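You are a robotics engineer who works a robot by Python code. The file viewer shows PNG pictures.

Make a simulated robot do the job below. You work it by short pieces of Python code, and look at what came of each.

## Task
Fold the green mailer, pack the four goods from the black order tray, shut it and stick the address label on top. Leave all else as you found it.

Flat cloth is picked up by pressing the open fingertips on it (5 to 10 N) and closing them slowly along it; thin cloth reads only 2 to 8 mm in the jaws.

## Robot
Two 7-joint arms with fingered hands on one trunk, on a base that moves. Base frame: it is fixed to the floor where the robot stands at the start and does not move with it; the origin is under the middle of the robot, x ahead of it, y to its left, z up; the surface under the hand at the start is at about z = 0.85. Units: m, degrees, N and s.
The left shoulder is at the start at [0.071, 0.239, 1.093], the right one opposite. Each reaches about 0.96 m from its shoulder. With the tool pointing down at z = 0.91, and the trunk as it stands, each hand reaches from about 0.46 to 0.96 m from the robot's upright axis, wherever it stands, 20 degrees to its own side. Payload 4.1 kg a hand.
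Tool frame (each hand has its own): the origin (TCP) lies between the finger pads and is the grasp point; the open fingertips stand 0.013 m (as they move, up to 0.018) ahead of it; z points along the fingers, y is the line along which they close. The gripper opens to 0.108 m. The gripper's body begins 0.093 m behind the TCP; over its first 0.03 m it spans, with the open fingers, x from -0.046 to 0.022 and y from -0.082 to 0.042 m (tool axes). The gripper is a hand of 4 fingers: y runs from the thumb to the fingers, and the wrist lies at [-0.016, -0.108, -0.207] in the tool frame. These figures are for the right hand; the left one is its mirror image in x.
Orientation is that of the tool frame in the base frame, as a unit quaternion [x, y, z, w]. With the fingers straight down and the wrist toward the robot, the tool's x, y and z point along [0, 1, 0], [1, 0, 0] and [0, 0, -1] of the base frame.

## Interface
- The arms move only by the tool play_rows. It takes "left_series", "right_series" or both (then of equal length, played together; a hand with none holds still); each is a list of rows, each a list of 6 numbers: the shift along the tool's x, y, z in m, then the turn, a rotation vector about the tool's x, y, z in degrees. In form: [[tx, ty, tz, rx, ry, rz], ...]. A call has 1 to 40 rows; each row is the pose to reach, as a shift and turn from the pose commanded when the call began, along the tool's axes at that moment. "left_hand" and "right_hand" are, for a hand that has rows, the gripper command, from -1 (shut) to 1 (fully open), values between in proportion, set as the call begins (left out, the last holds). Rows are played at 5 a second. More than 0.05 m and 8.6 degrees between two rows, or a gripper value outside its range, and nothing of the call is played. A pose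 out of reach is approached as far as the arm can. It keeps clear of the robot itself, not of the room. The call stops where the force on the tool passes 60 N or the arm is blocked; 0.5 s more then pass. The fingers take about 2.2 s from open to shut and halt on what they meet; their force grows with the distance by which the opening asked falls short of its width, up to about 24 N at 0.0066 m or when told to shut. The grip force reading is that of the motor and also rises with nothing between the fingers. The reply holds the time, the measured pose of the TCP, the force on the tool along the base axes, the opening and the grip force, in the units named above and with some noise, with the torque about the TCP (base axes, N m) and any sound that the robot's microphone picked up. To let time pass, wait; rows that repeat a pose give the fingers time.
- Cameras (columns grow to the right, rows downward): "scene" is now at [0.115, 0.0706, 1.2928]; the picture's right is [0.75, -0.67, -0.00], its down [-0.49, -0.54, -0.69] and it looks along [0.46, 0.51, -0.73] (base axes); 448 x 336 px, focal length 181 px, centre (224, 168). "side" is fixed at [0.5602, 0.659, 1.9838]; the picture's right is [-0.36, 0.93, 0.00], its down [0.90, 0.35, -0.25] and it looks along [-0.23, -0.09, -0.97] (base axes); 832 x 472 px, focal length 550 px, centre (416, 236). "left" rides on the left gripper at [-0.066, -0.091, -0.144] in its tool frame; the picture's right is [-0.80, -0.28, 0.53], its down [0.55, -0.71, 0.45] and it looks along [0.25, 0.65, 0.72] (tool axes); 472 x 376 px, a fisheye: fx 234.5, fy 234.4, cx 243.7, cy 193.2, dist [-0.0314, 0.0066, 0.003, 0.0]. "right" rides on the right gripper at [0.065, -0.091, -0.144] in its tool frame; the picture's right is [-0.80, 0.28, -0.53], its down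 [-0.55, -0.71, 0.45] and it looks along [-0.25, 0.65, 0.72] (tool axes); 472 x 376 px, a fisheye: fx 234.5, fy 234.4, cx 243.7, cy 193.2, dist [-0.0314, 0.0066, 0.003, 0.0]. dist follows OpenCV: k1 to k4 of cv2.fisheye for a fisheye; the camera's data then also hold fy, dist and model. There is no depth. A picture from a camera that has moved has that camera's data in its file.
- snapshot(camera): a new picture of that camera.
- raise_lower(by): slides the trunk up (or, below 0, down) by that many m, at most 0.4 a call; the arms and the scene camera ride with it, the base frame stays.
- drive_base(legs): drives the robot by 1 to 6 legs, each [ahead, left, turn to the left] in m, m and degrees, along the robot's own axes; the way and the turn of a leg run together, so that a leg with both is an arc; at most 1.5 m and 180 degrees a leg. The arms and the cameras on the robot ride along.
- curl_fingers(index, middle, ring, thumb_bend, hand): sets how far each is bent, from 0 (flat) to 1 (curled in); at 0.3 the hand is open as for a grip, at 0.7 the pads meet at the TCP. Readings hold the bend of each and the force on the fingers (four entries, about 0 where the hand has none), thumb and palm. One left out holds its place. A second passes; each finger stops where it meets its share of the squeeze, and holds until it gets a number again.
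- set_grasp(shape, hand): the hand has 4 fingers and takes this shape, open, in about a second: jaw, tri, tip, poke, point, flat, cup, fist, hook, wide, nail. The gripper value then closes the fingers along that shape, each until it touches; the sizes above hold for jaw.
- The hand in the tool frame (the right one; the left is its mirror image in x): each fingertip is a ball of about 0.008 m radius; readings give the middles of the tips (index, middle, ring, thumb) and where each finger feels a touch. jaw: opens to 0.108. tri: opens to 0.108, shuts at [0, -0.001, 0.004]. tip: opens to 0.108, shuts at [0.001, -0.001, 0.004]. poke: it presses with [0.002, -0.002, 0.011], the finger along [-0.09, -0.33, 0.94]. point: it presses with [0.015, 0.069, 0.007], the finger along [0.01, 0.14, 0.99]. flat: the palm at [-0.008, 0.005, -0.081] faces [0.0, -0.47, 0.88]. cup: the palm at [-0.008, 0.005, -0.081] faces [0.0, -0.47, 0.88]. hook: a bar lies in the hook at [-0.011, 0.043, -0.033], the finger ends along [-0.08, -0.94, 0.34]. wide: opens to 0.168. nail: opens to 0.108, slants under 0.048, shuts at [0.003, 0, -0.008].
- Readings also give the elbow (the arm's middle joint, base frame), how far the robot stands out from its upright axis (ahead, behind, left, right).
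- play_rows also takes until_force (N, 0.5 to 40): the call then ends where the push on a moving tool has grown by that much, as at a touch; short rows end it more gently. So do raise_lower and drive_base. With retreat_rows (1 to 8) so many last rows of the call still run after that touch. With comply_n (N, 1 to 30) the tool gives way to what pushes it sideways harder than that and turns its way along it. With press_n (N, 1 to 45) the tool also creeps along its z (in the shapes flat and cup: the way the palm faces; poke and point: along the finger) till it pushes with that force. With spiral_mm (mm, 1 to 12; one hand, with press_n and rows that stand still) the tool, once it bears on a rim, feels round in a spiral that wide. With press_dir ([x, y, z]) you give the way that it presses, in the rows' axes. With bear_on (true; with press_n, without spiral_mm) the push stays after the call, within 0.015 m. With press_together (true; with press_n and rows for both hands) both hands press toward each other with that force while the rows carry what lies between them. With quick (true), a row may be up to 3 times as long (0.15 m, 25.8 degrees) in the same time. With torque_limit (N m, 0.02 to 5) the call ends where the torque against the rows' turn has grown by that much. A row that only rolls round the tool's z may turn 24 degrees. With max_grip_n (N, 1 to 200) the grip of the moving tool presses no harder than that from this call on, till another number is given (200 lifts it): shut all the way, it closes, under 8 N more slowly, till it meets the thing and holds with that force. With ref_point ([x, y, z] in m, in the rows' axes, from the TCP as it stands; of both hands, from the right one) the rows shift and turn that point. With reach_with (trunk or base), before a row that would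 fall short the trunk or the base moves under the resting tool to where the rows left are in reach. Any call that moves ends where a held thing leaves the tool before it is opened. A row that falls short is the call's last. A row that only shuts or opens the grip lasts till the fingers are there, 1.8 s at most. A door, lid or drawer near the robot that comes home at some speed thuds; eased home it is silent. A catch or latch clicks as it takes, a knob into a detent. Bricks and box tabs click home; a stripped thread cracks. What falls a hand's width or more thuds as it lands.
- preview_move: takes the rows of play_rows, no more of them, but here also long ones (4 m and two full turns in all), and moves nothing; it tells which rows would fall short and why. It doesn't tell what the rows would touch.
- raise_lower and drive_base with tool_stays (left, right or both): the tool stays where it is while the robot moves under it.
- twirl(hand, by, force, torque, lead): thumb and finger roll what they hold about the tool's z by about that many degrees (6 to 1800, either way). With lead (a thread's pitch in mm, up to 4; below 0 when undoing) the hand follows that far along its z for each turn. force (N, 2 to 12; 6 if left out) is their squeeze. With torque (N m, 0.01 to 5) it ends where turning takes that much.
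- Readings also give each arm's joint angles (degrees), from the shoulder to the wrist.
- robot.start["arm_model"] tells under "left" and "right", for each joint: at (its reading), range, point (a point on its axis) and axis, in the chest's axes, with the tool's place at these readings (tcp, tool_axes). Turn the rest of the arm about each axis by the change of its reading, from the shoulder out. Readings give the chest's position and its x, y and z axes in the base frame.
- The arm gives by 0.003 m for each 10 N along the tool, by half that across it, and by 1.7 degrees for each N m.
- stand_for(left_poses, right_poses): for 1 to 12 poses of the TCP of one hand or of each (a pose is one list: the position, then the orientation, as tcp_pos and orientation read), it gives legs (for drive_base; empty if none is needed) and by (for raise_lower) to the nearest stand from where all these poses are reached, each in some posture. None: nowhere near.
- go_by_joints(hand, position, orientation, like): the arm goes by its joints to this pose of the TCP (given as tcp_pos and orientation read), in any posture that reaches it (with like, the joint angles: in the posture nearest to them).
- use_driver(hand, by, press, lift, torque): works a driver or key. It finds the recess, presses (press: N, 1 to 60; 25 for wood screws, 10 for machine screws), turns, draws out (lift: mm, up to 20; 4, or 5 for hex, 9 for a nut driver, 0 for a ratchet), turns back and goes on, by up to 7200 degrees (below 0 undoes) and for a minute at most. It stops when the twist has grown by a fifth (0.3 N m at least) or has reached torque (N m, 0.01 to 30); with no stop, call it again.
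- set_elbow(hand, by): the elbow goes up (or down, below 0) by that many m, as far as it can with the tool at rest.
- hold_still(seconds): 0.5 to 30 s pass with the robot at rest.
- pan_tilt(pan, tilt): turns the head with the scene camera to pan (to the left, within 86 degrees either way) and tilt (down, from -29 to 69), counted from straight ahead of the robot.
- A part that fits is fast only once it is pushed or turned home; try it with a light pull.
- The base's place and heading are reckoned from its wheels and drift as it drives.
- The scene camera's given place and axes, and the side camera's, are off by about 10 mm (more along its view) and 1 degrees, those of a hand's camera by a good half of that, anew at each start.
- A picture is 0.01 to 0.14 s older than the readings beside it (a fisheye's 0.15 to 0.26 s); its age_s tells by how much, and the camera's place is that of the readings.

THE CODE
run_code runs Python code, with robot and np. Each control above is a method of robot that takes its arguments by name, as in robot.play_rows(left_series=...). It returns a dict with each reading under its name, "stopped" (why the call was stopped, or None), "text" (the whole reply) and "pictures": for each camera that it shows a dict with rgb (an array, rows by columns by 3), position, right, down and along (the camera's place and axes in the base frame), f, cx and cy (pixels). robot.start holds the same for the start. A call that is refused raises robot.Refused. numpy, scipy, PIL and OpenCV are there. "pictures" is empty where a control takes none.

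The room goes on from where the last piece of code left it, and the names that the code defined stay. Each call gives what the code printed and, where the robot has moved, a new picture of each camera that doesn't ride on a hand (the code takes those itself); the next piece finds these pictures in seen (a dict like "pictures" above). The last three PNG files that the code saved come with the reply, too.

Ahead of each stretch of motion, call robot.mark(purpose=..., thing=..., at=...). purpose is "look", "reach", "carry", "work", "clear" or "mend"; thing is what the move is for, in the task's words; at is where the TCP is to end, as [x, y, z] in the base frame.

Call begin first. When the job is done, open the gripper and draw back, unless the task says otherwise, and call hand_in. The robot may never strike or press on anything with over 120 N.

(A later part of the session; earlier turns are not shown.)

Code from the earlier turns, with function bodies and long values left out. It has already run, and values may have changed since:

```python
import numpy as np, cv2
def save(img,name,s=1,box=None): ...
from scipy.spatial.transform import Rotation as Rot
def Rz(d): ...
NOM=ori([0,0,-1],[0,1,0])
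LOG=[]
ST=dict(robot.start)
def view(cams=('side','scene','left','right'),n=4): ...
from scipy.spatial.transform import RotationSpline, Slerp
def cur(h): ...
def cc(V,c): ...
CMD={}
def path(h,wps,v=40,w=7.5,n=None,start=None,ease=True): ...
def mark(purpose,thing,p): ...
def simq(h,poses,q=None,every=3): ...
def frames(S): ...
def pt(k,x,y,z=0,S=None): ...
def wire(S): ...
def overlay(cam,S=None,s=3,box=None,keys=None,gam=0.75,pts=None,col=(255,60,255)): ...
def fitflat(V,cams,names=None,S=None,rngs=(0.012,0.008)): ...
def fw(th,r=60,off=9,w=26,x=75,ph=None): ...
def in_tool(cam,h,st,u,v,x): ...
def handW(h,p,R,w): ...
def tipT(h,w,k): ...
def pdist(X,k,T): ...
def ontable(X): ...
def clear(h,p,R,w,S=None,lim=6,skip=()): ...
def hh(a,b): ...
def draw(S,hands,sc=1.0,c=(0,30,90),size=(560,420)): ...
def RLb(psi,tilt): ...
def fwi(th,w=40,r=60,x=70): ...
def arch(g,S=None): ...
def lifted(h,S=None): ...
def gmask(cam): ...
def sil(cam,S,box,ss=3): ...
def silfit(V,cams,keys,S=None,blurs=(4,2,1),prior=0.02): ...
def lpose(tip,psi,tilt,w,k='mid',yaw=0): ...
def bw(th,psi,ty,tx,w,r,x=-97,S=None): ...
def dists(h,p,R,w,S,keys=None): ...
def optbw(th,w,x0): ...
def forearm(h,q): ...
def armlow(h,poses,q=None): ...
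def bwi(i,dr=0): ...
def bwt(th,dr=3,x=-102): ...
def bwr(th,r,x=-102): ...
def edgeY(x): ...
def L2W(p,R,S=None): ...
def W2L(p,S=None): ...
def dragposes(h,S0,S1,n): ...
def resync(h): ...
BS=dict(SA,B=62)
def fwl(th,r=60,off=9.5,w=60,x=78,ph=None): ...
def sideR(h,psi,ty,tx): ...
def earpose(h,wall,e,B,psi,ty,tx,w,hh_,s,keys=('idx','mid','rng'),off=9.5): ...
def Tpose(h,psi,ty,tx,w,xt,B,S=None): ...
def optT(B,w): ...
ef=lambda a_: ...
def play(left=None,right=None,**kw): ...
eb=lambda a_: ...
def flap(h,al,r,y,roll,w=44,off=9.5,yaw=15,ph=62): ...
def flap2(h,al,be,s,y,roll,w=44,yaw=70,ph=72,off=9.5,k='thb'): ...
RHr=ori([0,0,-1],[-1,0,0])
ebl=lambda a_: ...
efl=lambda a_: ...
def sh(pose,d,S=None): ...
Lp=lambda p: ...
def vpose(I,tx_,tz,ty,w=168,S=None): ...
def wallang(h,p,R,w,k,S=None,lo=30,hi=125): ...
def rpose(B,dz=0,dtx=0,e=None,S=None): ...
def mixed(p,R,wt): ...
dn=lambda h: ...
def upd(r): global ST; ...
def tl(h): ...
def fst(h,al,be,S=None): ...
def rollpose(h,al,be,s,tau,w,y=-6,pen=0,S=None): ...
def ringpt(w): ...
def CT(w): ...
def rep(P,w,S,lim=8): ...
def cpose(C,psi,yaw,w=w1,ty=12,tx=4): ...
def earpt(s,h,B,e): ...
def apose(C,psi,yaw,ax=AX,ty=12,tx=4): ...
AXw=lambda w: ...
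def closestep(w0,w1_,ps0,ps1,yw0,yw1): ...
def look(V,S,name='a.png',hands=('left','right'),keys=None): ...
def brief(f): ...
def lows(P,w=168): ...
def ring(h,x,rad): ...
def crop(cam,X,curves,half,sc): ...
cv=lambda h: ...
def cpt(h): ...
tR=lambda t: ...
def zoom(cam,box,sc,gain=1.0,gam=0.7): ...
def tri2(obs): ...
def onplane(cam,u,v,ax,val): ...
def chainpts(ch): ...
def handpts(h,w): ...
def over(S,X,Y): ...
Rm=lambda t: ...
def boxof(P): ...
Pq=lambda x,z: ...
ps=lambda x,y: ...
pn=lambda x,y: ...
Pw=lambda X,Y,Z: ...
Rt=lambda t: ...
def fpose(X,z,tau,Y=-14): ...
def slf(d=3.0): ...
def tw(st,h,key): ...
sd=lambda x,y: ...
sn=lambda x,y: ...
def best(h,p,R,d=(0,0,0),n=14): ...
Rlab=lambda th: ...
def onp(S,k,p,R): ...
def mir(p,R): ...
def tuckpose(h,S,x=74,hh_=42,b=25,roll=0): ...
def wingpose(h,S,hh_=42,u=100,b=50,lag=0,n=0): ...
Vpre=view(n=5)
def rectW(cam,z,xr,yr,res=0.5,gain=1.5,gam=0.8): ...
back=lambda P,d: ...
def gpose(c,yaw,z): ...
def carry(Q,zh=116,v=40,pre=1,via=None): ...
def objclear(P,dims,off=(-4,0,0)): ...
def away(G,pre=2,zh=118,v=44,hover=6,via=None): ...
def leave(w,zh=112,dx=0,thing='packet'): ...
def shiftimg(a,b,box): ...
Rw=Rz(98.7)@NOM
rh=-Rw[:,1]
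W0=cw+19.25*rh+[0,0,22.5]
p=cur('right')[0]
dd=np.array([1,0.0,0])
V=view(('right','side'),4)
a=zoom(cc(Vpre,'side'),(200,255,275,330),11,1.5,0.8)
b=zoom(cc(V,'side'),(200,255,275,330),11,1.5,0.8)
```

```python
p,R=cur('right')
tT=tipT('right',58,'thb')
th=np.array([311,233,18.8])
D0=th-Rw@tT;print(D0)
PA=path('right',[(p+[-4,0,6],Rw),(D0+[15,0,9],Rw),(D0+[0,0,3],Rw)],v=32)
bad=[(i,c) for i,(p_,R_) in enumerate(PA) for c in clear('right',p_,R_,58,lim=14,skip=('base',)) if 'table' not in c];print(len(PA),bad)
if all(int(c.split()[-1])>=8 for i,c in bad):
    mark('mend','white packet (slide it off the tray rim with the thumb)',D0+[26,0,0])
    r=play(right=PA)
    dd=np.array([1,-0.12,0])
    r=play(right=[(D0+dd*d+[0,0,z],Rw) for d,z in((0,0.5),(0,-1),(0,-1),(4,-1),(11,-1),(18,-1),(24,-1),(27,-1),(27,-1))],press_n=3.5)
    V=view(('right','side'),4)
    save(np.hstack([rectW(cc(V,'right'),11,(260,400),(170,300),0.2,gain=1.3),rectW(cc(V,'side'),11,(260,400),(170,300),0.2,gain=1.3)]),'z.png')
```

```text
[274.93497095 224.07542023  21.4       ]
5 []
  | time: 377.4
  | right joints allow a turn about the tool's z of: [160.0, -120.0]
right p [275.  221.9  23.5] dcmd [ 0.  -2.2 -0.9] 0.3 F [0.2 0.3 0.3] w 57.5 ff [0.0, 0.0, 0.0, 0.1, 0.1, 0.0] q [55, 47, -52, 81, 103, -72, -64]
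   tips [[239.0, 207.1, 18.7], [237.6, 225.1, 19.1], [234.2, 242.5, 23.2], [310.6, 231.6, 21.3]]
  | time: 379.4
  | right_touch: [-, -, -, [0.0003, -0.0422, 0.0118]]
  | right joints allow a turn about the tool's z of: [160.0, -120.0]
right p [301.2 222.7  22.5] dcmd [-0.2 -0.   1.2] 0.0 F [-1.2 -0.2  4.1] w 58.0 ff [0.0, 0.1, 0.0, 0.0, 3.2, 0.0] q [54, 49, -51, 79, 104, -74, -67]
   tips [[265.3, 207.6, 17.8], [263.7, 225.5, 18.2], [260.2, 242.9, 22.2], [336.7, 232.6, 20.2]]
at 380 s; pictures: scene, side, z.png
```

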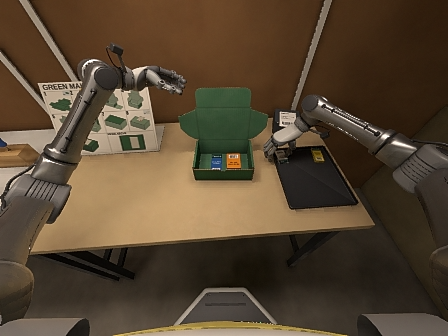

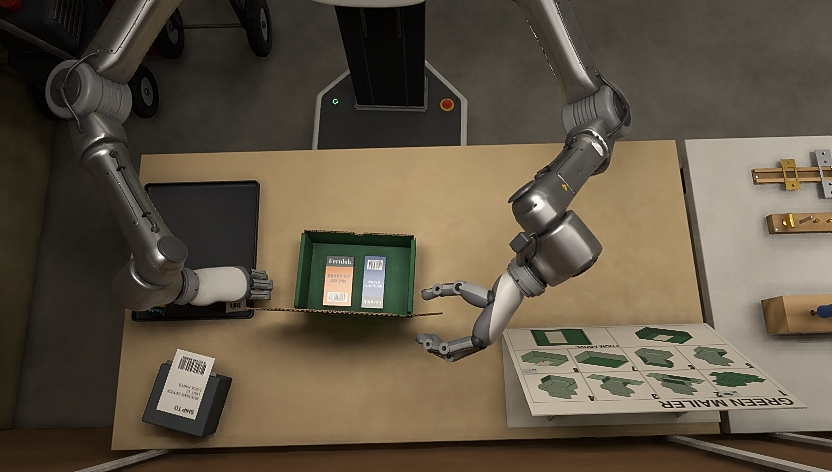

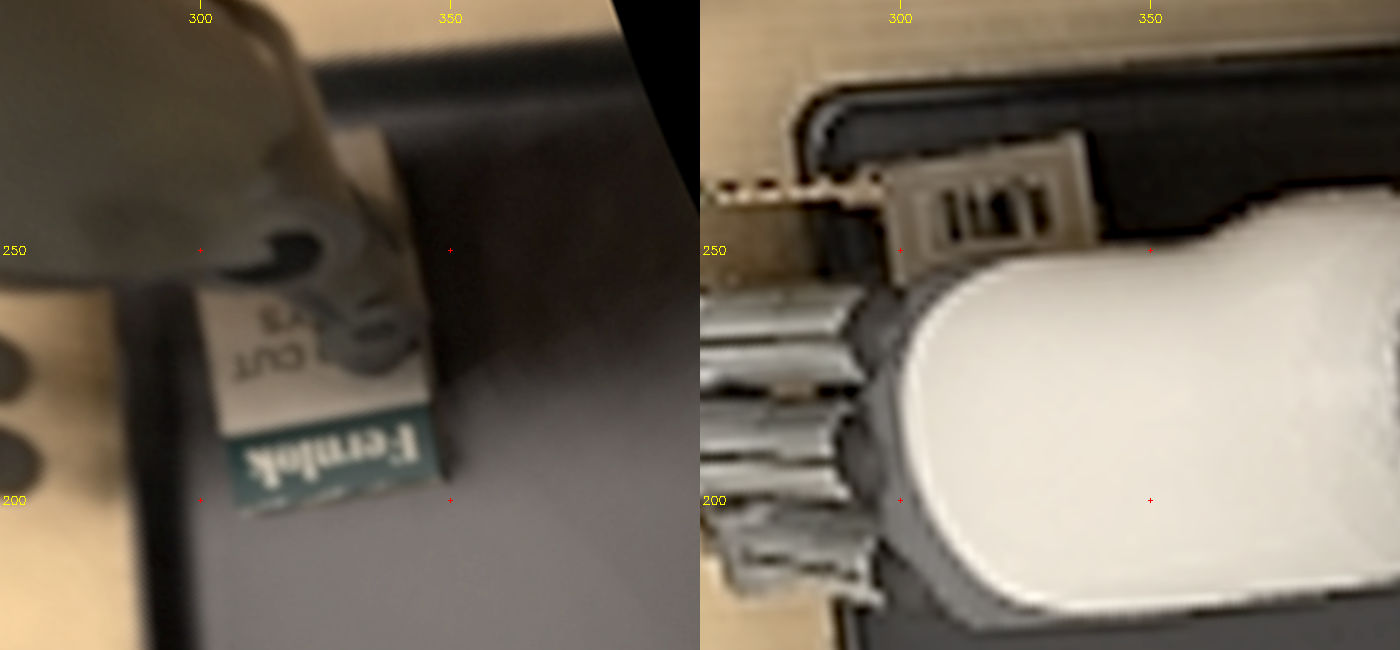

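```python
p,R=cur('right')
Rw=Rz(99.5)@NOM
E0=np.array([332.0,236.5,21])
mark('reach','white packet in the order tray',E0+[11,0,-6])
r=play(right=path('right',[(p+[1,0,5],R),(E0+[-8,-3,7],Rw),(E0+[0,0,1],Rw)],v=16,n=4))
r=play(right=[(E0+[d,0,z],Rw) for d,z in((0,-1),(1,-2),(4,-3),(8,-4.5),(11,-5.5),(11,-6),(10,-6))],press_n=3)
print(tw(ST,'right','touch'))
V=view(('right','side'),4)
save(np.hstack([rectW(cc(V,'right'),11,(260,400),(170,300),0.2,gain=1.3),rectW(cc(V,'side'),11,(260,400),(170,300),0.2,gain=1.3)]),'z.png')
```

```text
| time: 380.7
  | right joints allow a turn about the tool's z of: [220.0, -110.0]
right p [333.7 234.7  20.7] dcmd [ 1.7 -1.8 -1.3] 0.5 F [-0.  -0.1  0.2] w 58.2 ff [0.0, 0.0, 0.1, 0.0, 0.1, 0.0] q [55, 48, -50, 73, 106, -77, -73]
   tips [[299.9, 220.5, 17.0], [296.2, 237.6, 16.5], [292.7, 255.0, 20.4], [369.2, 244.7, 18.3]]
  | time: 382.5
  | right_touch: [-, [-0.0127, 0.0364, 0.0137], -, -]
  | right joints allow a turn about the tool's z of: [170.0, -110.0]
right p [341.  237.5  15.8] dcmd [0. 0. 0.] 0.0 F [-0.7 -0.6  2.1] w 58.2 ff [0.0, 2.7, 0.1, 0.0, 0.0, 0.1] q [55, 48, -49, 71, 105, -78, -75]
   tips [[306.0, 222.0, 11.5], [302.1, 239.7, 12.0], [299.8, 257.4, 15.3], [376.5, 247.8, 13.8]]
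[None, [303.0, 244.0, 1.9], None, None]
at 383 s; pictures: scene, side, z.png
```

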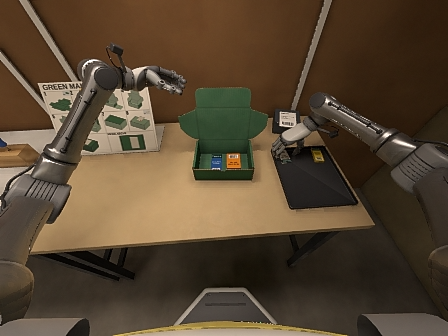

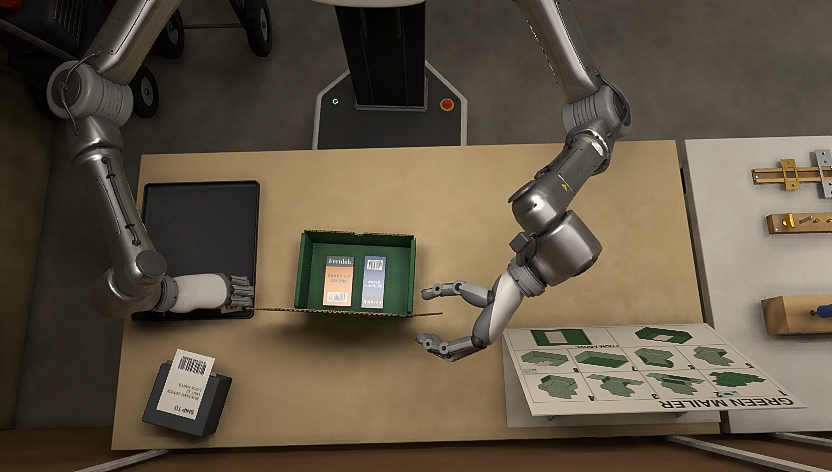

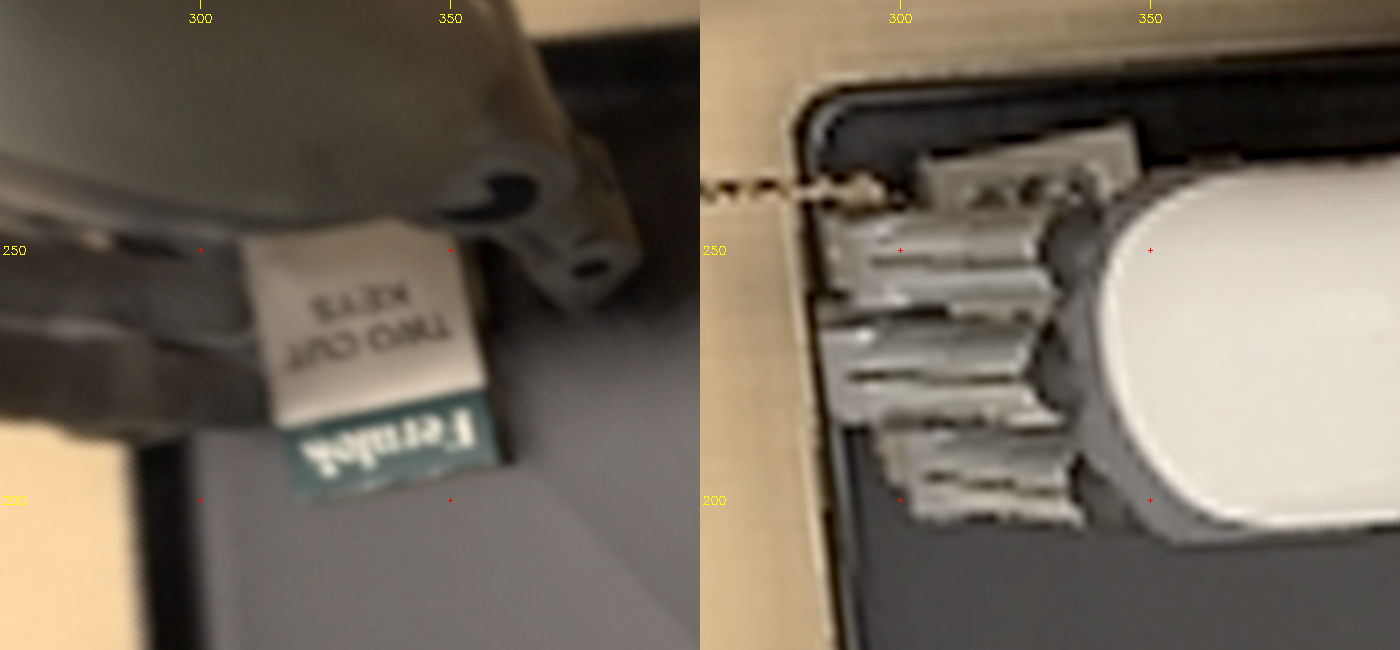

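```python
p=np.array([335.0,235.5,16.0]);Rw=Rz(100.5)@NOM
r=play(right=[(p+[3,1,0],Rw)]+[(p,Rw)]*5,rg=0,max_grip_n=12)
print(tw(ST,'right','touch'))
Q=L2W([39.5,2,30.5],RHr)
p,R=CMD['right']
wp=[(p+[0,0,12],R),((322,218,62),R),((245,192,114),Rz(93)@NOM),((Q[0][0]+16,Q[0][1]-1,116),Q[1]),((Q[0][0],Q[0][1],84),Q[1]),(Q[0]+[0,0,5],Q[1])]
PC=path('right',wp,v=40,w=8)
bad=[(i,clear('right',p,R,43,lim=8,skip=('base',)),objclear((p,R),(73,44,9))) for i,(p,R) in enumerate(PC) if p[2]>30]
bad=[b for b in bad if b[1] or b[2]];print(len(PC),bad)
if not bad and ST['right_finger forces'][4]>6 and 34<ST['right_grip_width']*1000<45:
    mark('carry','white packet into the mailer',Q[0])
    r=play(right=PC)
    if not r['stopped']:
        r=play(right=[sh(Q,[0,0,z]) for z in(2,-1,-4,-7)],until_force=2.5)
```

```text
| time: 384.3
  | right_touch: [[0.0076, 0.0197, 0.0039], [-0.0094, 0.0189, 0.0036], [-0.0267, 0.0182, 0.0033], [-0.002, -0.0235, 0.004]]
  | right joints allow a turn about the tool's z of: [170.0, -110.0]
right p [335.2 235.4  14.4] dcmd [ 0.2 -0.1 -1.6] 0.3 F [-0.6  0.6  1.5] w 37.6 ff [5.5, 4.0, 1.7, 0.0, 11.8, 0.1] q [55, 48, -49, 71, 106, -78, -75]
   tips [[313.7, 223.2, 10.3], [309.4, 240.8, 11.0], [307.8, 257.7, 14.3], [363.1, 242.7, 11.0]]
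[[317.3, 224.3, 10.5], [314.9, 241.1, 10.9], [312.4, 258.3, 11.2], [358.0, 241.7, 10.4]]
11 []
  | time: 387.8
  | right_touch: [[0.0093, 0.0185, 0.0042], [-0.0089, 0.0191, 0.0059], [-0.0287, 0.0187, 0.0077], [-0.0018, -0.0232, 0.0048]]
  | right joints allow a turn about the tool's z of: [130.0, -150.0]
right p [108.8 192.7  38. ] dcmd [-0.  -1.   2.5] 0.2 F [ 0.8 -0.4 -0.5] w 36.2 ff [5.2, 3.8, 1.4, 0.0, 9.6, 0.1] q [58, 38, -58, 93, 88, -61, -33]
   tips [[85.1, 182.2, 34.1], [85.0, 201.8, 34.0], [88.4, 219.7, 38.0], [137.5, 194.8, 34.6]]
STOPPED: stopped in row 3 (right hand): the force on the tool changed by as much as was asked; the commanded pose now lies on the row's line, as far along as the tool got
  | time: 388.9
  | right_touch: [[0.0095, 0.0192, 0.0044], [-0.0102, 0.019, 0.0058], [-0.0278, 0.0177, 0.0078], [-0.0023, -0.0222, 0.0043]]
  | right joints allow a turn about the tool's z of: [130.0, -140.0]
  | stopped in row 3 (right hand): the force on the tool changed by as much as was asked; the commanded pose now lies on the row's line, as far along as the tool got
right p [109.2 195.   32.2] dcmd [0. 0. 0.] 0.0 F [-0.4 -0.6  0.6] w 36.1 ff [5.6, 4.2, 1.4, 0.1, 9.7, 0.0] q [58, 38, -58, 92, 87, -61, -33]
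   tips [[85.5, 184.8, 28.3], [85.2, 205.3, 29.3], [89.1, 222.3, 32.2], [137.9, 197.0, 28.8]]
at 389 s; pictures: scene, side
```

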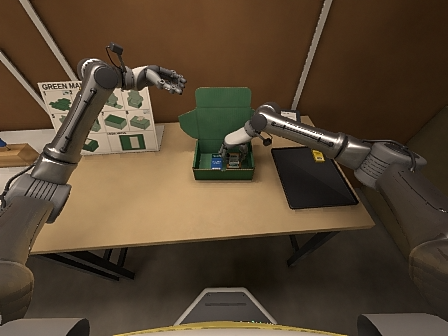

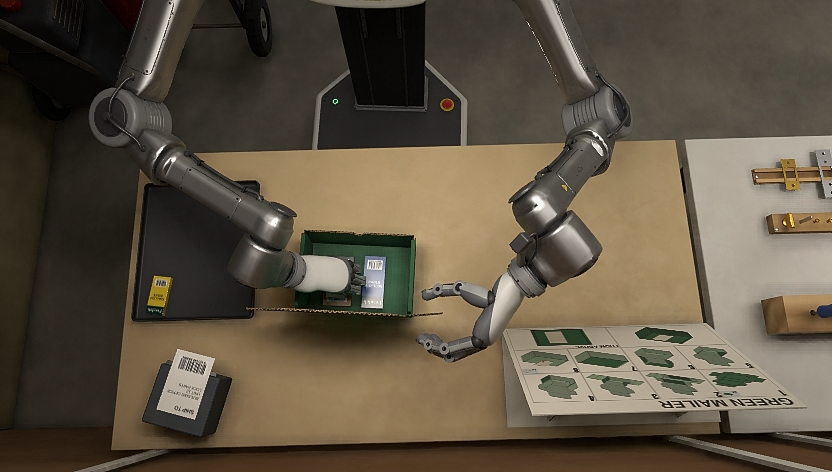

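```python
r=leave(54,thing='white packet',dx=6)
G=gpose((481,248.5),88,15)
wp=[((240,192,116),RHr),((420,228,80),G[1]),(G[0]+[-2,-1,30],G[1]),(G[0]+[0,0,13],G[1])]
PA=path('right',wp,v=44,w=8.3)
bad=[(i,c) for i,(p,R) in enumerate(PA) for c in clear('right',p,R,54,lim=10,skip=('base',))];print(len(PA),bad)
if not bad:
    mark('reach','yellow packet in the order tray',G[0])
    r=play(right=PA+[PA[-1]],rg=49)
    V=view(('right','side'),4)
    save(np.hstack([rectW(cc(V,'right'),11,(420,560),(180,310),0.2,gain=1.3),rectW(cc(Vpre,'side'),11,(420,560),(180,310),0.2,gain=1.3)]),'z.png')
    save(zoom(cc(V,'side'),(285,220,430,330),7,1.0,0.9),'z2.png')
```

```text
| time: 391.5
  | right joints allow a turn about the tool's z of: [180.0, -150.0]
right p [124.8 191.3 112.4] dcmd [-0.4 -0.7  0.4] 0.1 F [-0.4  0.6  0.9] w 53.3 ff [0.1, 0.0, 0.1, 0.0, 0.0, 0.0] q [62, 42, -54, 98, 92, -66, -29]
   tips [[90.6, 182.4, 108.5], [91.2, 202.1, 108.4], [90.2, 218.7, 112.8], [159.9, 194.3, 109.9]]
11 []
  | time: 394.8
  | right joints allow a turn about the tool's z of: [250.0, -30.0]
right p [480.3 245.4  27.2] dcmd [-0.6  0.9 -0.8] 0.2 F [ 0.2  0.5 -0.5] w 49.2 ff [0.1, 0.0, 0.0, 0.0, 0.0, 0.0] q [52, 54, -43, 59, 107, -82, -81]
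   tips [[447.5, 238.5, 23.4], [449.1, 256.6, 22.6], [449.8, 274.0, 26.5], [513.1, 246.9, 24.1]]
at 395 s; pictures: scene, side, z.png, z2.png
```

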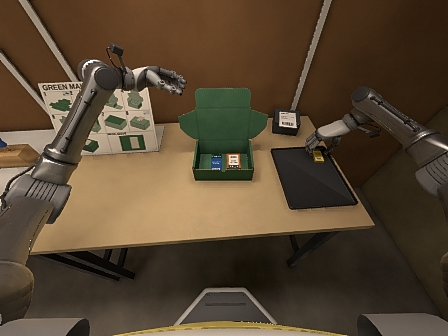

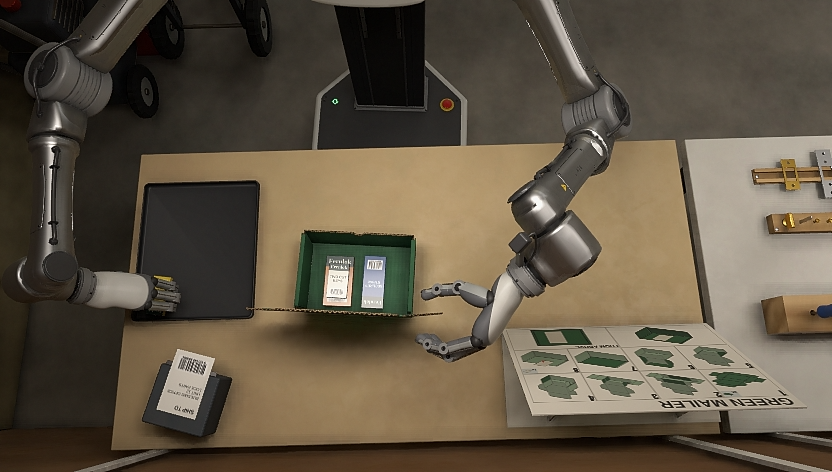

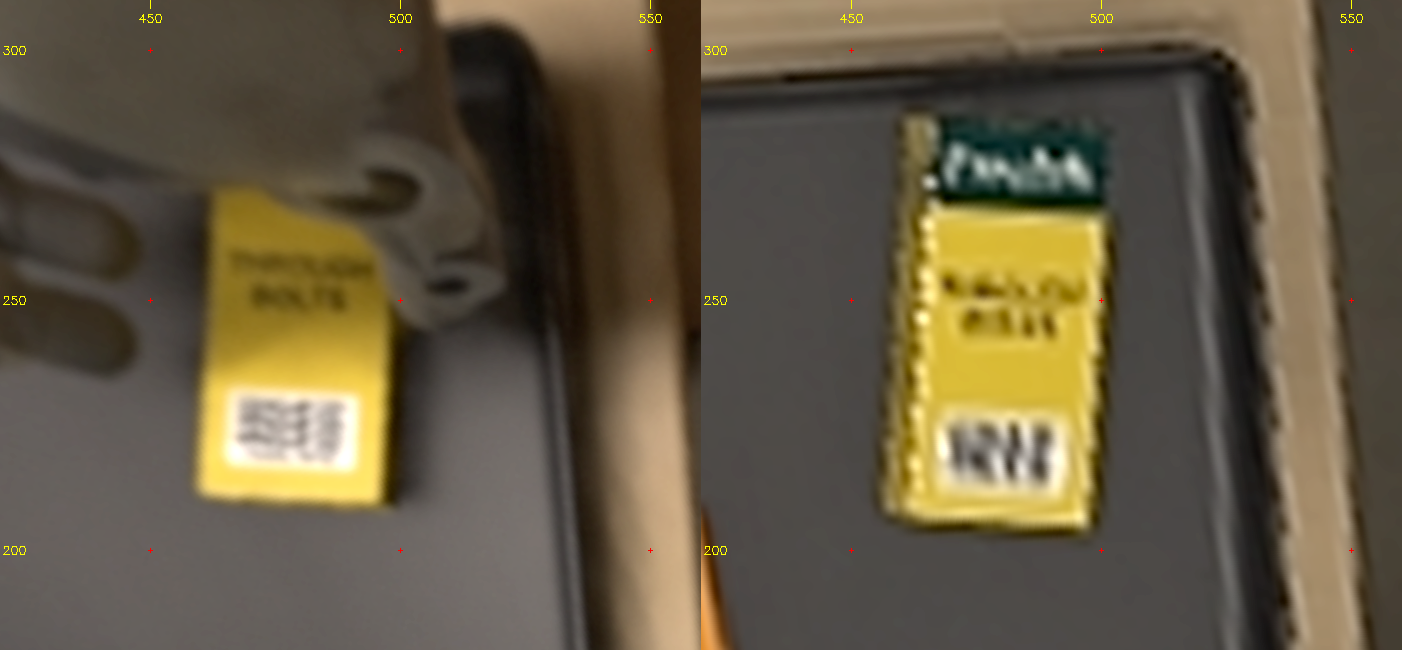

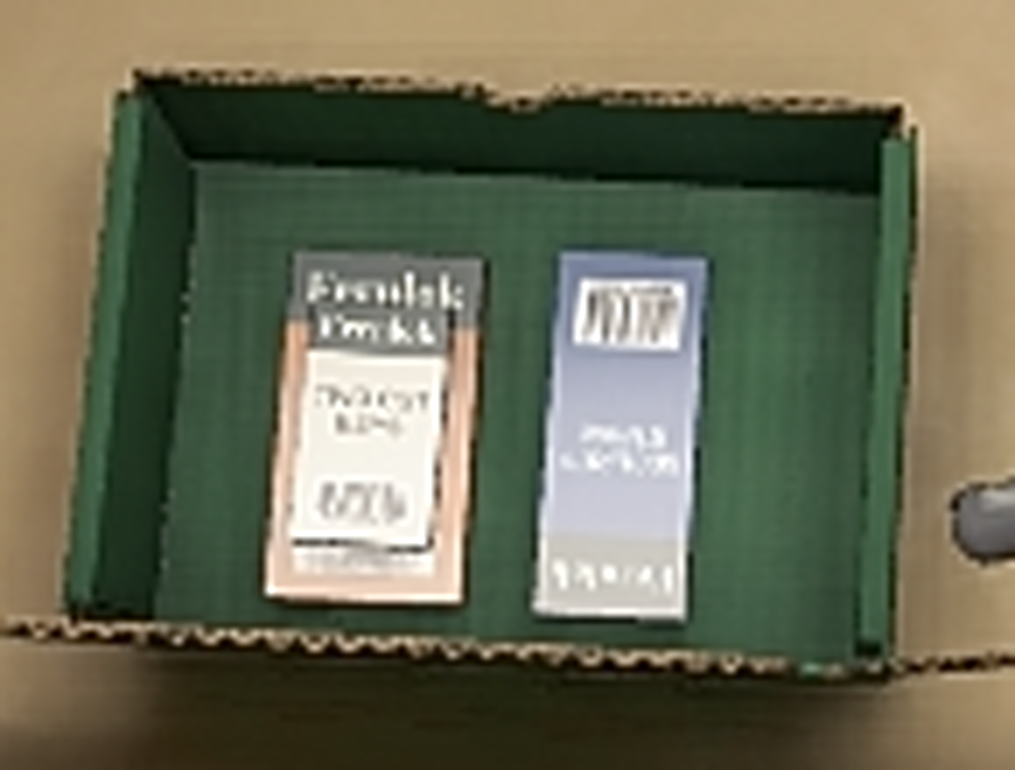

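```python
G=gpose((481.5,248.5),87.3,17)
r=play(right=[(G[0]+[0,0,z],G[1]) for z in(6,2,0)])
r=play(right=[G]*4,rg=0,max_grip_n=12)
print(tw(ST,'right','touch'))
Q=L2W([-32.5,1.5,17+8.5],RHr)
p,R=CMD['right']
wp=[(p+[0,0,12],R),((455,236,62),R),((300,196,116),RHr),((150,190,120),RHr),((Q[0][0]+16,Q[0][1]-1,114),Q[1]),((Q[0][0],Q[0][1],84),Q[1]),(Q[0]+[0,0,5],Q[1])]
PC=[CMD['right']]+path('right',wp,v=42,w=8)
bad=[(i,clear('right',p,R,38,lim=8,skip=('base',)),objclear((p,R),(82,38,14))) for i,(p,R) in enumerate(PC) if p[2]>30]
bad=[b for b in bad if b[1] or b[2]];print(len(PC),bad)
if not bad and ST['right_finger forces'][4]>3 and 26<ST['right_grip_width']*1000<40:
    mark('carry','yellow packet into the mailer',Q[0])
    r=play(right=PC)
    if not r['stopped']:
        r=play(right=[sh(Q,[0,0,z]) for z in(2,-1,-4,-7)],until_force=2.5)
```

```text
| time: 395.9
  | right joints allow a turn about the tool's z of: [250.0, -20.0]
right p [482.5 245.9  15.3] dcmd [ 1.1  1.4 -1.7] 0.1 F [ 0.4  0.6 -0.2] w 49.2 ff [0.0, 0.1, 0.1, 0.1, 0.0, 0.1] q [52, 54, -43, 58, 107, -81, -81]
   tips [[449.5, 239.6, 11.5], [451.5, 257.6, 10.7], [452.4, 275.0, 14.5], [515.3, 246.9, 12.2]]
  | time: 397.2
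  | right_touch: [[0.0086, 0.0166, 0.0069], [-0.0094, 0.0168, 0.0071], [-0.0286, 0.0162, 0.007], [-0.0016, -0.0187, 0.007]]
  | right joints allow a turn about the tool's z of: [250.0, -20.0]
right p [482.  243.6  18.3] dcmd [ 0.7 -0.9  1.3] 0.4 F [0.4 0.1 1.5] w 32.3 ff [1.2, 1.9, 1.5, 0.0, 4.0, 0.0] q [52, 54, -42, 59, 107, -81, -81]
   tips [[458.0, 236.0, 14.4], [460.9, 255.4, 14.5], [465.0, 272.8, 17.4], [506.8, 244.1, 15.3]]
[[465.0, 235.8, 11.5], [465.6, 253.8, 11.3], [467.1, 272.9, 11.3], [500.7, 244.4, 11.2]]
16 []
STOPPED: stopped in row 4 (right hand): the held thing left the tool; the commanded pose is now the measured one
  | time: 398.4
  | right joints allow a turn about the tool's z of: [230.0, -40.0]
  | stopped in row 4 (right hand): the held thing left the tool; the commanded pose is now the measured one
right p [467.2 241.6  46.7] dcmd [0. 0. 0.] 0.0 F [-0.3 -0.4 -1.2] w 15.9 ff [0.1, 0.0, 0.0, 0.0, 0.1, 0.1] q [52, 57, -43, 66, 109, -80, -75]
   tips [[450.1, 235.3, 43.0], [453.5, 250.4, 42.7], [454.3, 270.0, 46.1], [483.5, 240.2, 43.9]]
at 399 s; pictures: scene, side
```

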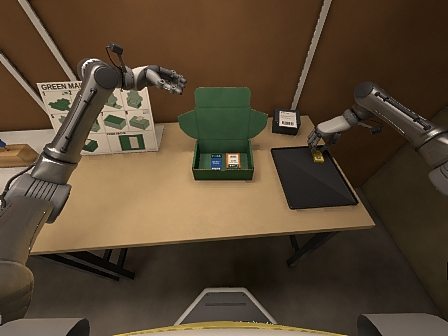

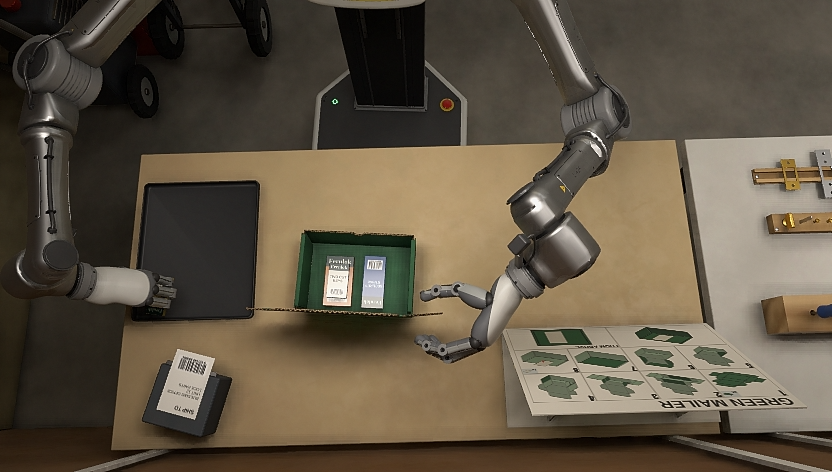

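```python
V=view(('right','side','scene'),4)
save(np.hstack([rectW(cc(V,'right'),11,(420,560),(180,310),0.2,gain=1.3),cv2.resize(cc(V,'right')['rgb'].astype(np.uint8),(816,650))]),'z.png')
save(np.hstack([zoom(cc(Vpre,'scene'),(300,115,340,145),18,1.3,0.8),zoom(cc(V,'scene'),(298,138,338,168),18,1.3,0.8)]),'z2.png')
```

```text
at 399 s; pictures: z.png, z2.png
```

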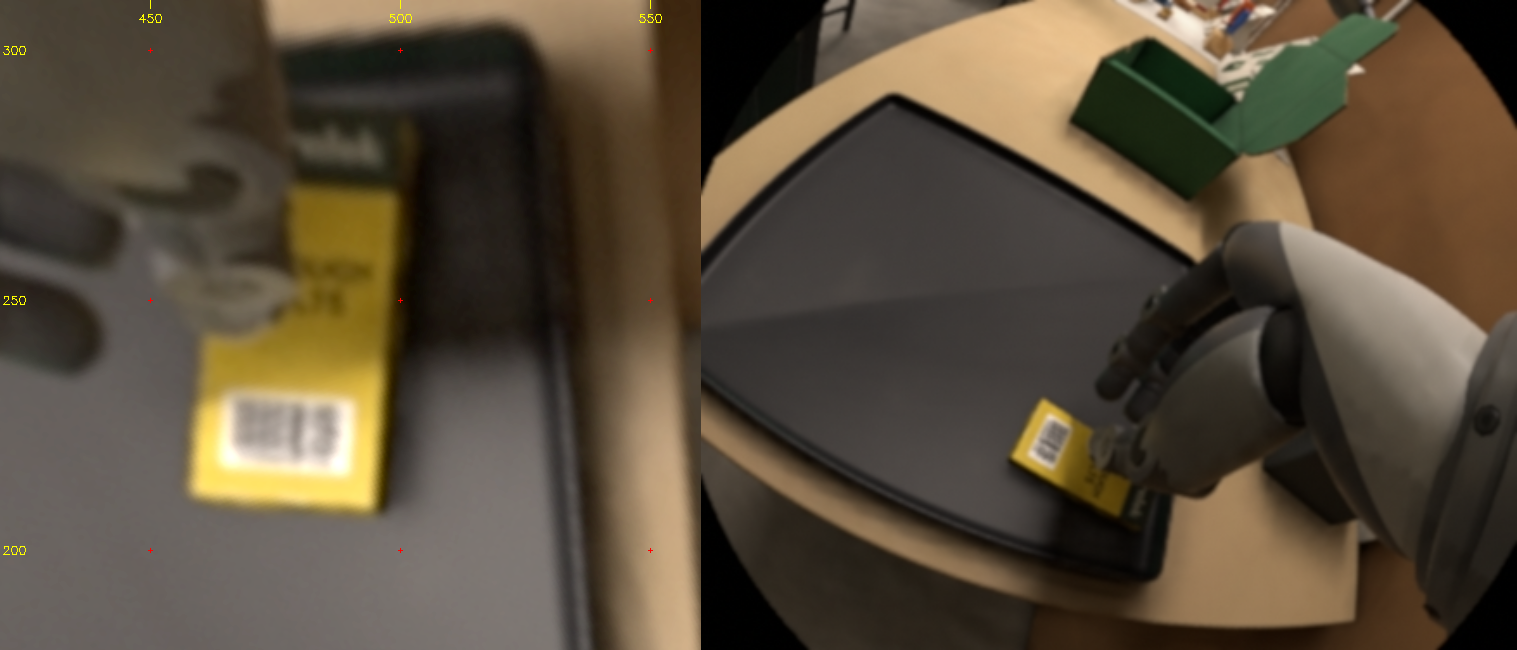

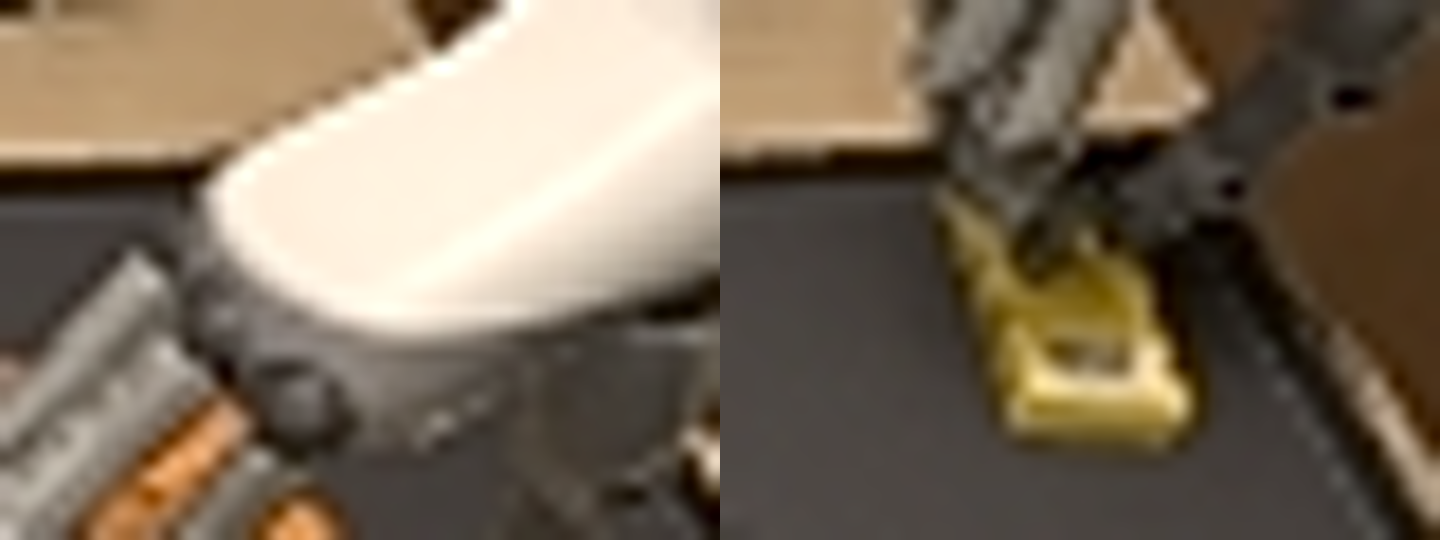

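```python
G=gpose((481.2,248),87.3,15)
mark('mend','yellow packet in the order tray',G[0])
p,R=cur('right')
r=play(right=[(p+[5,1,-2],G[1]),(G[0]+[-2,0,22],G[1]),(G[0]+[0,0,14],G[1]),(G[0]+[0,0,7],G[1])],rg=49)
r=play(right=[(G[0]+[0,0,z],G[1]) for z in(3,0,-3)],until_force=2.5)
p=cur('right')[0]
if p[2]<17:
    r=play(right=[(np.array([G[0][0],G[0][1],p[2]-0.2]),G[1])]*6,rg=0,max_grip_n=10,press_n=1.5)
    print(tw(ST,'right','touch'))
```

```text
| time: 400.2
  | right joints allow a turn about the tool's z of: [230.0, -30.0]
right p [482.  242.2  22.8] dcmd [ 1.  -1.8  0.8] 0.3 F [0.9 0.  0.5] w 46.5 ff [0.0, 0.0, 0.1, 0.1, 0.1, 0.0] q [52, 55, -43, 61, 108, -80, -80]
   tips [[449.9, 236.4, 18.8], [450.9, 252.4, 19.5], [449.9, 271.7, 22.5], [515.4, 243.4, 19.9]]
STOPPED: stopped in row 3 (right hand): the force on the tool changed by as much as was asked; the commanded pose now lies on the row's line, as far along as the tool got
  | time: 401.5
  | right_touch: [[0.0125, 0.034, 0.0129], [-0.0138, 0.0311, 0.0129], -, -]
  | right joints allow a turn about the tool's z of: [250.0, -20.0]
  | stopped in row 3 (right hand): the force on the tool changed by as much as was asked; the commanded pose now lies on the row's line, as far along as the tool got
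right p [480.9 244.3  15.1] dcmd [0. 0. 0.] 0.0 F [0.3 0.6 0.9] w 46.8 ff [0.5, 0.7, 0.1, 0.0, 0.0, 0.1] q [51, 54, -43, 59, 107, -80, -81]
   tips [[448.8, 238.5, 11.0], [449.8, 254.6, 11.8], [448.8, 273.9, 14.8], [514.3, 245.5, 12.3]]
  | time: 403.2
  | right_touch: [[0.0092, 0.0178, 0.0045], [-0.0085, 0.0171, 0.0035], [-0.0274, 0.0156, 0.0021], [-0.0012, -0.0202, 0.0041]]
  | right joints allow a turn about the tool's z of: [250.0, -20.0]
right p [480.8 244.8  15.2] dcmd [0. 0. 0.] 0.0 F [ 0.2 -0.8  1.4] w 32.1 ff [5.1, 2.4, 2.1, 0.0, 11.2, 0.0] q [52, 54, -43, 58, 107, -81, -81]
   tips [[456.8, 237.5, 12.1], [458.6, 254.9, 11.3], [459.8, 273.5, 15.5], [504.7, 246.3, 12.3]]
[[462.6, 236.4, 10.8], [464.1, 254.1, 11.8], [466.5, 272.9, 13.3], [501.0, 245.1, 11.0]]
at 403 s; pictures: scene, side
```

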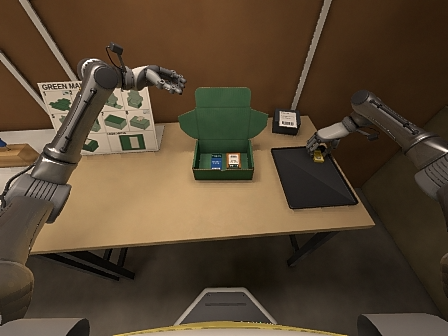

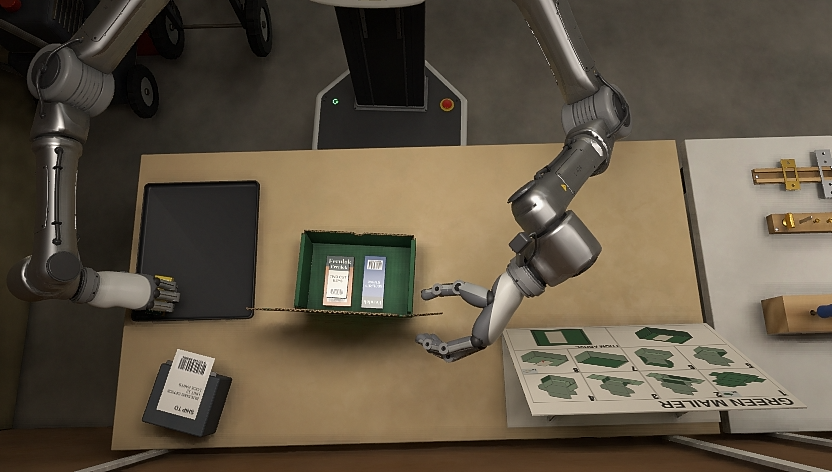

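```python
Q=L2W([-33,1.5,15.2+9],RHr)
p,R=CMD['right']
wp=[(p+[0,0,12],R),((455,236,62),R),((300,196,116),RHr),((150,190,120),RHr),((Q[0][0]+16,Q[0][1]-1,114),Q[1]),((Q[0][0],Q[0][1],84),Q[1]),(Q[0]+[0,0,5],Q[1])]
PC=[(p+[0,0,3],R)]+path('right',wp,v=42,w=8)
mark('carry','yellow packet into the mailer',Q[0])
r=play(right=PC)
if not r['stopped']:
    r=play(right=[sh(Q,[0,0,z]) for z in(2,-1,-4,-7)],until_force=2.5)
    print(tw(ST,'right','touch'))
```

```text
| time: 408.0
  | right_touch: [[0.0088, 0.0173, 0.004], [-0.0099, 0.0174, 0.0044], [-0.027, 0.0172, 0.0054], [-0.0017, -0.0177, 0.0027]]
  | right joints allow a turn about the tool's z of: [140.0, -70.0]
right p [ 37.4 194.1  28.7] dcmd [ 1.1  1.3 -0.5] 0.3 F [-0.4  0.9 -0.8] w 31.6 ff [5.5, 2.8, 1.1, 0.2, 9.3, 0.1] q [60, 29, -59, 88, 82, -61, -28]
   tips [[13.2, 185.3, 24.7], [13.1, 204.3, 24.8], [16.0, 221.5, 28.9], [61.2, 196.7, 26.0]]
STOPPED: stopped in row 4 (right hand): the force on the tool changed by as much as was asked; the commanded pose now lies on the row's line, as far along as the tool got
  | time: 409.3
  | right_touch: [[0.0087, 0.0175, 0.0044], [-0.009, 0.017, 0.004], [-0.0268, 0.0172, 0.0029], [-0.0024, -0.0188, 0.0034]]
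  | right joints allow a turn about the tool's z of: [140.0, -70.0]
  | stopped in row 4 (right hand): the force on the tool changed by as much as was asked; the commanded pose now lies on the row's line, as far along as the tool got
right p [ 35.9 192.6  23.8] dcmd [0. 0. 0.] 0.0 F [0.2 0.4 0.5] w 31.1 ff [5.3, 2.6, 1.8, 0.0, 9.1, 0.0] q [59, 28, -59, 88, 82, -61, -29]
   tips [[13.9, 184.6, 20.5], [12.6, 202.4, 20.0], [15.1, 220.0, 24.3], [60.4, 194.9, 20.8]]
[[18.5, 183.8, 19.5], [18.8, 201.5, 19.9], [18.5, 219.3, 20.9], [54.7, 195.2, 20.3]]
at 409 s; pictures: scene, side
```

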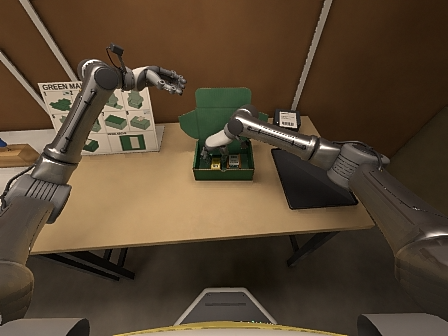

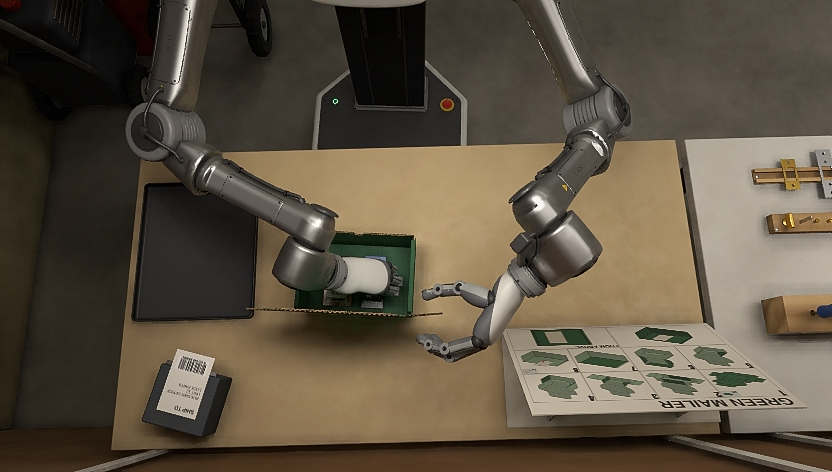

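```python
p,R=CMD['right']
TR=back(tuckpose('right',BS),60)
mid=lambda A,B,t:Slerp([0,1],Rot.from_matrix([A,B]))(t).as_matrix()
wp=[(p+[0,0,45],R),(p+[14,-2,92],R),((170,196,205),mid(R,TR[1],.45)),((218,240,275),mid(R,TR[1],.8)),TR]
PA=[(p+[0,0,.5],R)]*2+path('right',wp,v=40,w=8.3)
bad=[(i,c) for i,(p_,R_) in enumerate(PA) for c in clear('right',p_,R_,50,lim=8,skip=('base',))];print(len(PA),bad,TR[0].round())
simq('right',PA)
if not bad:
    mark('clear','yellow packet',TR[0])
    r=play(right=PA,rg=50,max_grip_n=200)
    V=view(n=5);S1=silfit(V,('side','scene','left','right'),['x','y','yaw','F','B','L','wl','wr','T'],BS,blurs=(2,1));look(V,S1)
```

```text
20 [(0, 'il:mid0 5'), (1, 'il:mid0 5'), (2, 'sl:mid0 5'), (2, 'il:mid0 5')] [197. 291. 289.]
0 [60, 28, -59, 86, 82, -61, -30] elbow [404. -16. 240.] 
3 [63, 30, -57, 90, 85, -65, -26] elbow [413.  -6. 268.] 
6 [62, 39, -49, 97, 92, -65, -15] elbow [470. -21. 286.] 
9 [55, 48, -41, 101, 98, -60, -1] elbow [534. -60. 283.] 
12 [50, 55, -35, 103, 101, -54, 18] elbow [575. -93. 288.] 
15 [49, 59, -33, 104, 98, -46, 40] elbow [ 593. -107.  300.] 
18 [52, 56, -38, 103, 82, -39, 71] elbow [579. -93. 298.] 
19 [52, 56, -39, 102, 80, -39, 75] elbow [575. -90. 295.]
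at 409 s; pictures: none, as the robot has not moved
```

```python
wp=[(p+[2,0,45],R),(p+[16,-2,92],R),((170,196,205),mid(R,TR[1],.45)),((218,240,275),mid(R,TR[1],.8)),TR]
PA=[(p+[0.5,0,.5],R)]*2+path('right',wp,v=40,w=8.3)
mark('clear','yellow packet',TR[0])
r=play(right=PA+[PA[-1]],rg=46,max_grip_n=200)
V=view(n=5);S1=silfit(V,('side','scene','left','right'),['x','y','yaw','F','B','L','wl','wr','T'],BS,blurs=(2,1));look(V,S1)
```

```text
| time: 415.6
  | right joints allow a turn about the tool's z of: [130.0, -120.0]
right p [197.9 291.6 289.7] dcmd [0.6 0.6 0.2] 0.3 F [-0.3 -0.4  0.2] w 45.6 ff [0.0, 0.0, 0.0, 0.0, 0.0, 0.1] q [51, 56, -38, 103, 79, -39, 76]
   tips [[190.3, 323.3, 292.2], [197.7, 320.8, 276.6], [207.9, 320.8, 262.4], [196.8, 258.5, 288.6]]
{'x': 70.4, 'y': 191.4, 'yaw': 0.4, 'F': 84.4, 'B': 87.9, 'L': -3.5, 'wl': 6.6, 'wr': -2.2, 'T': -0.2}
at 416 s; pictures: scene, side, a.png, ha.png
```

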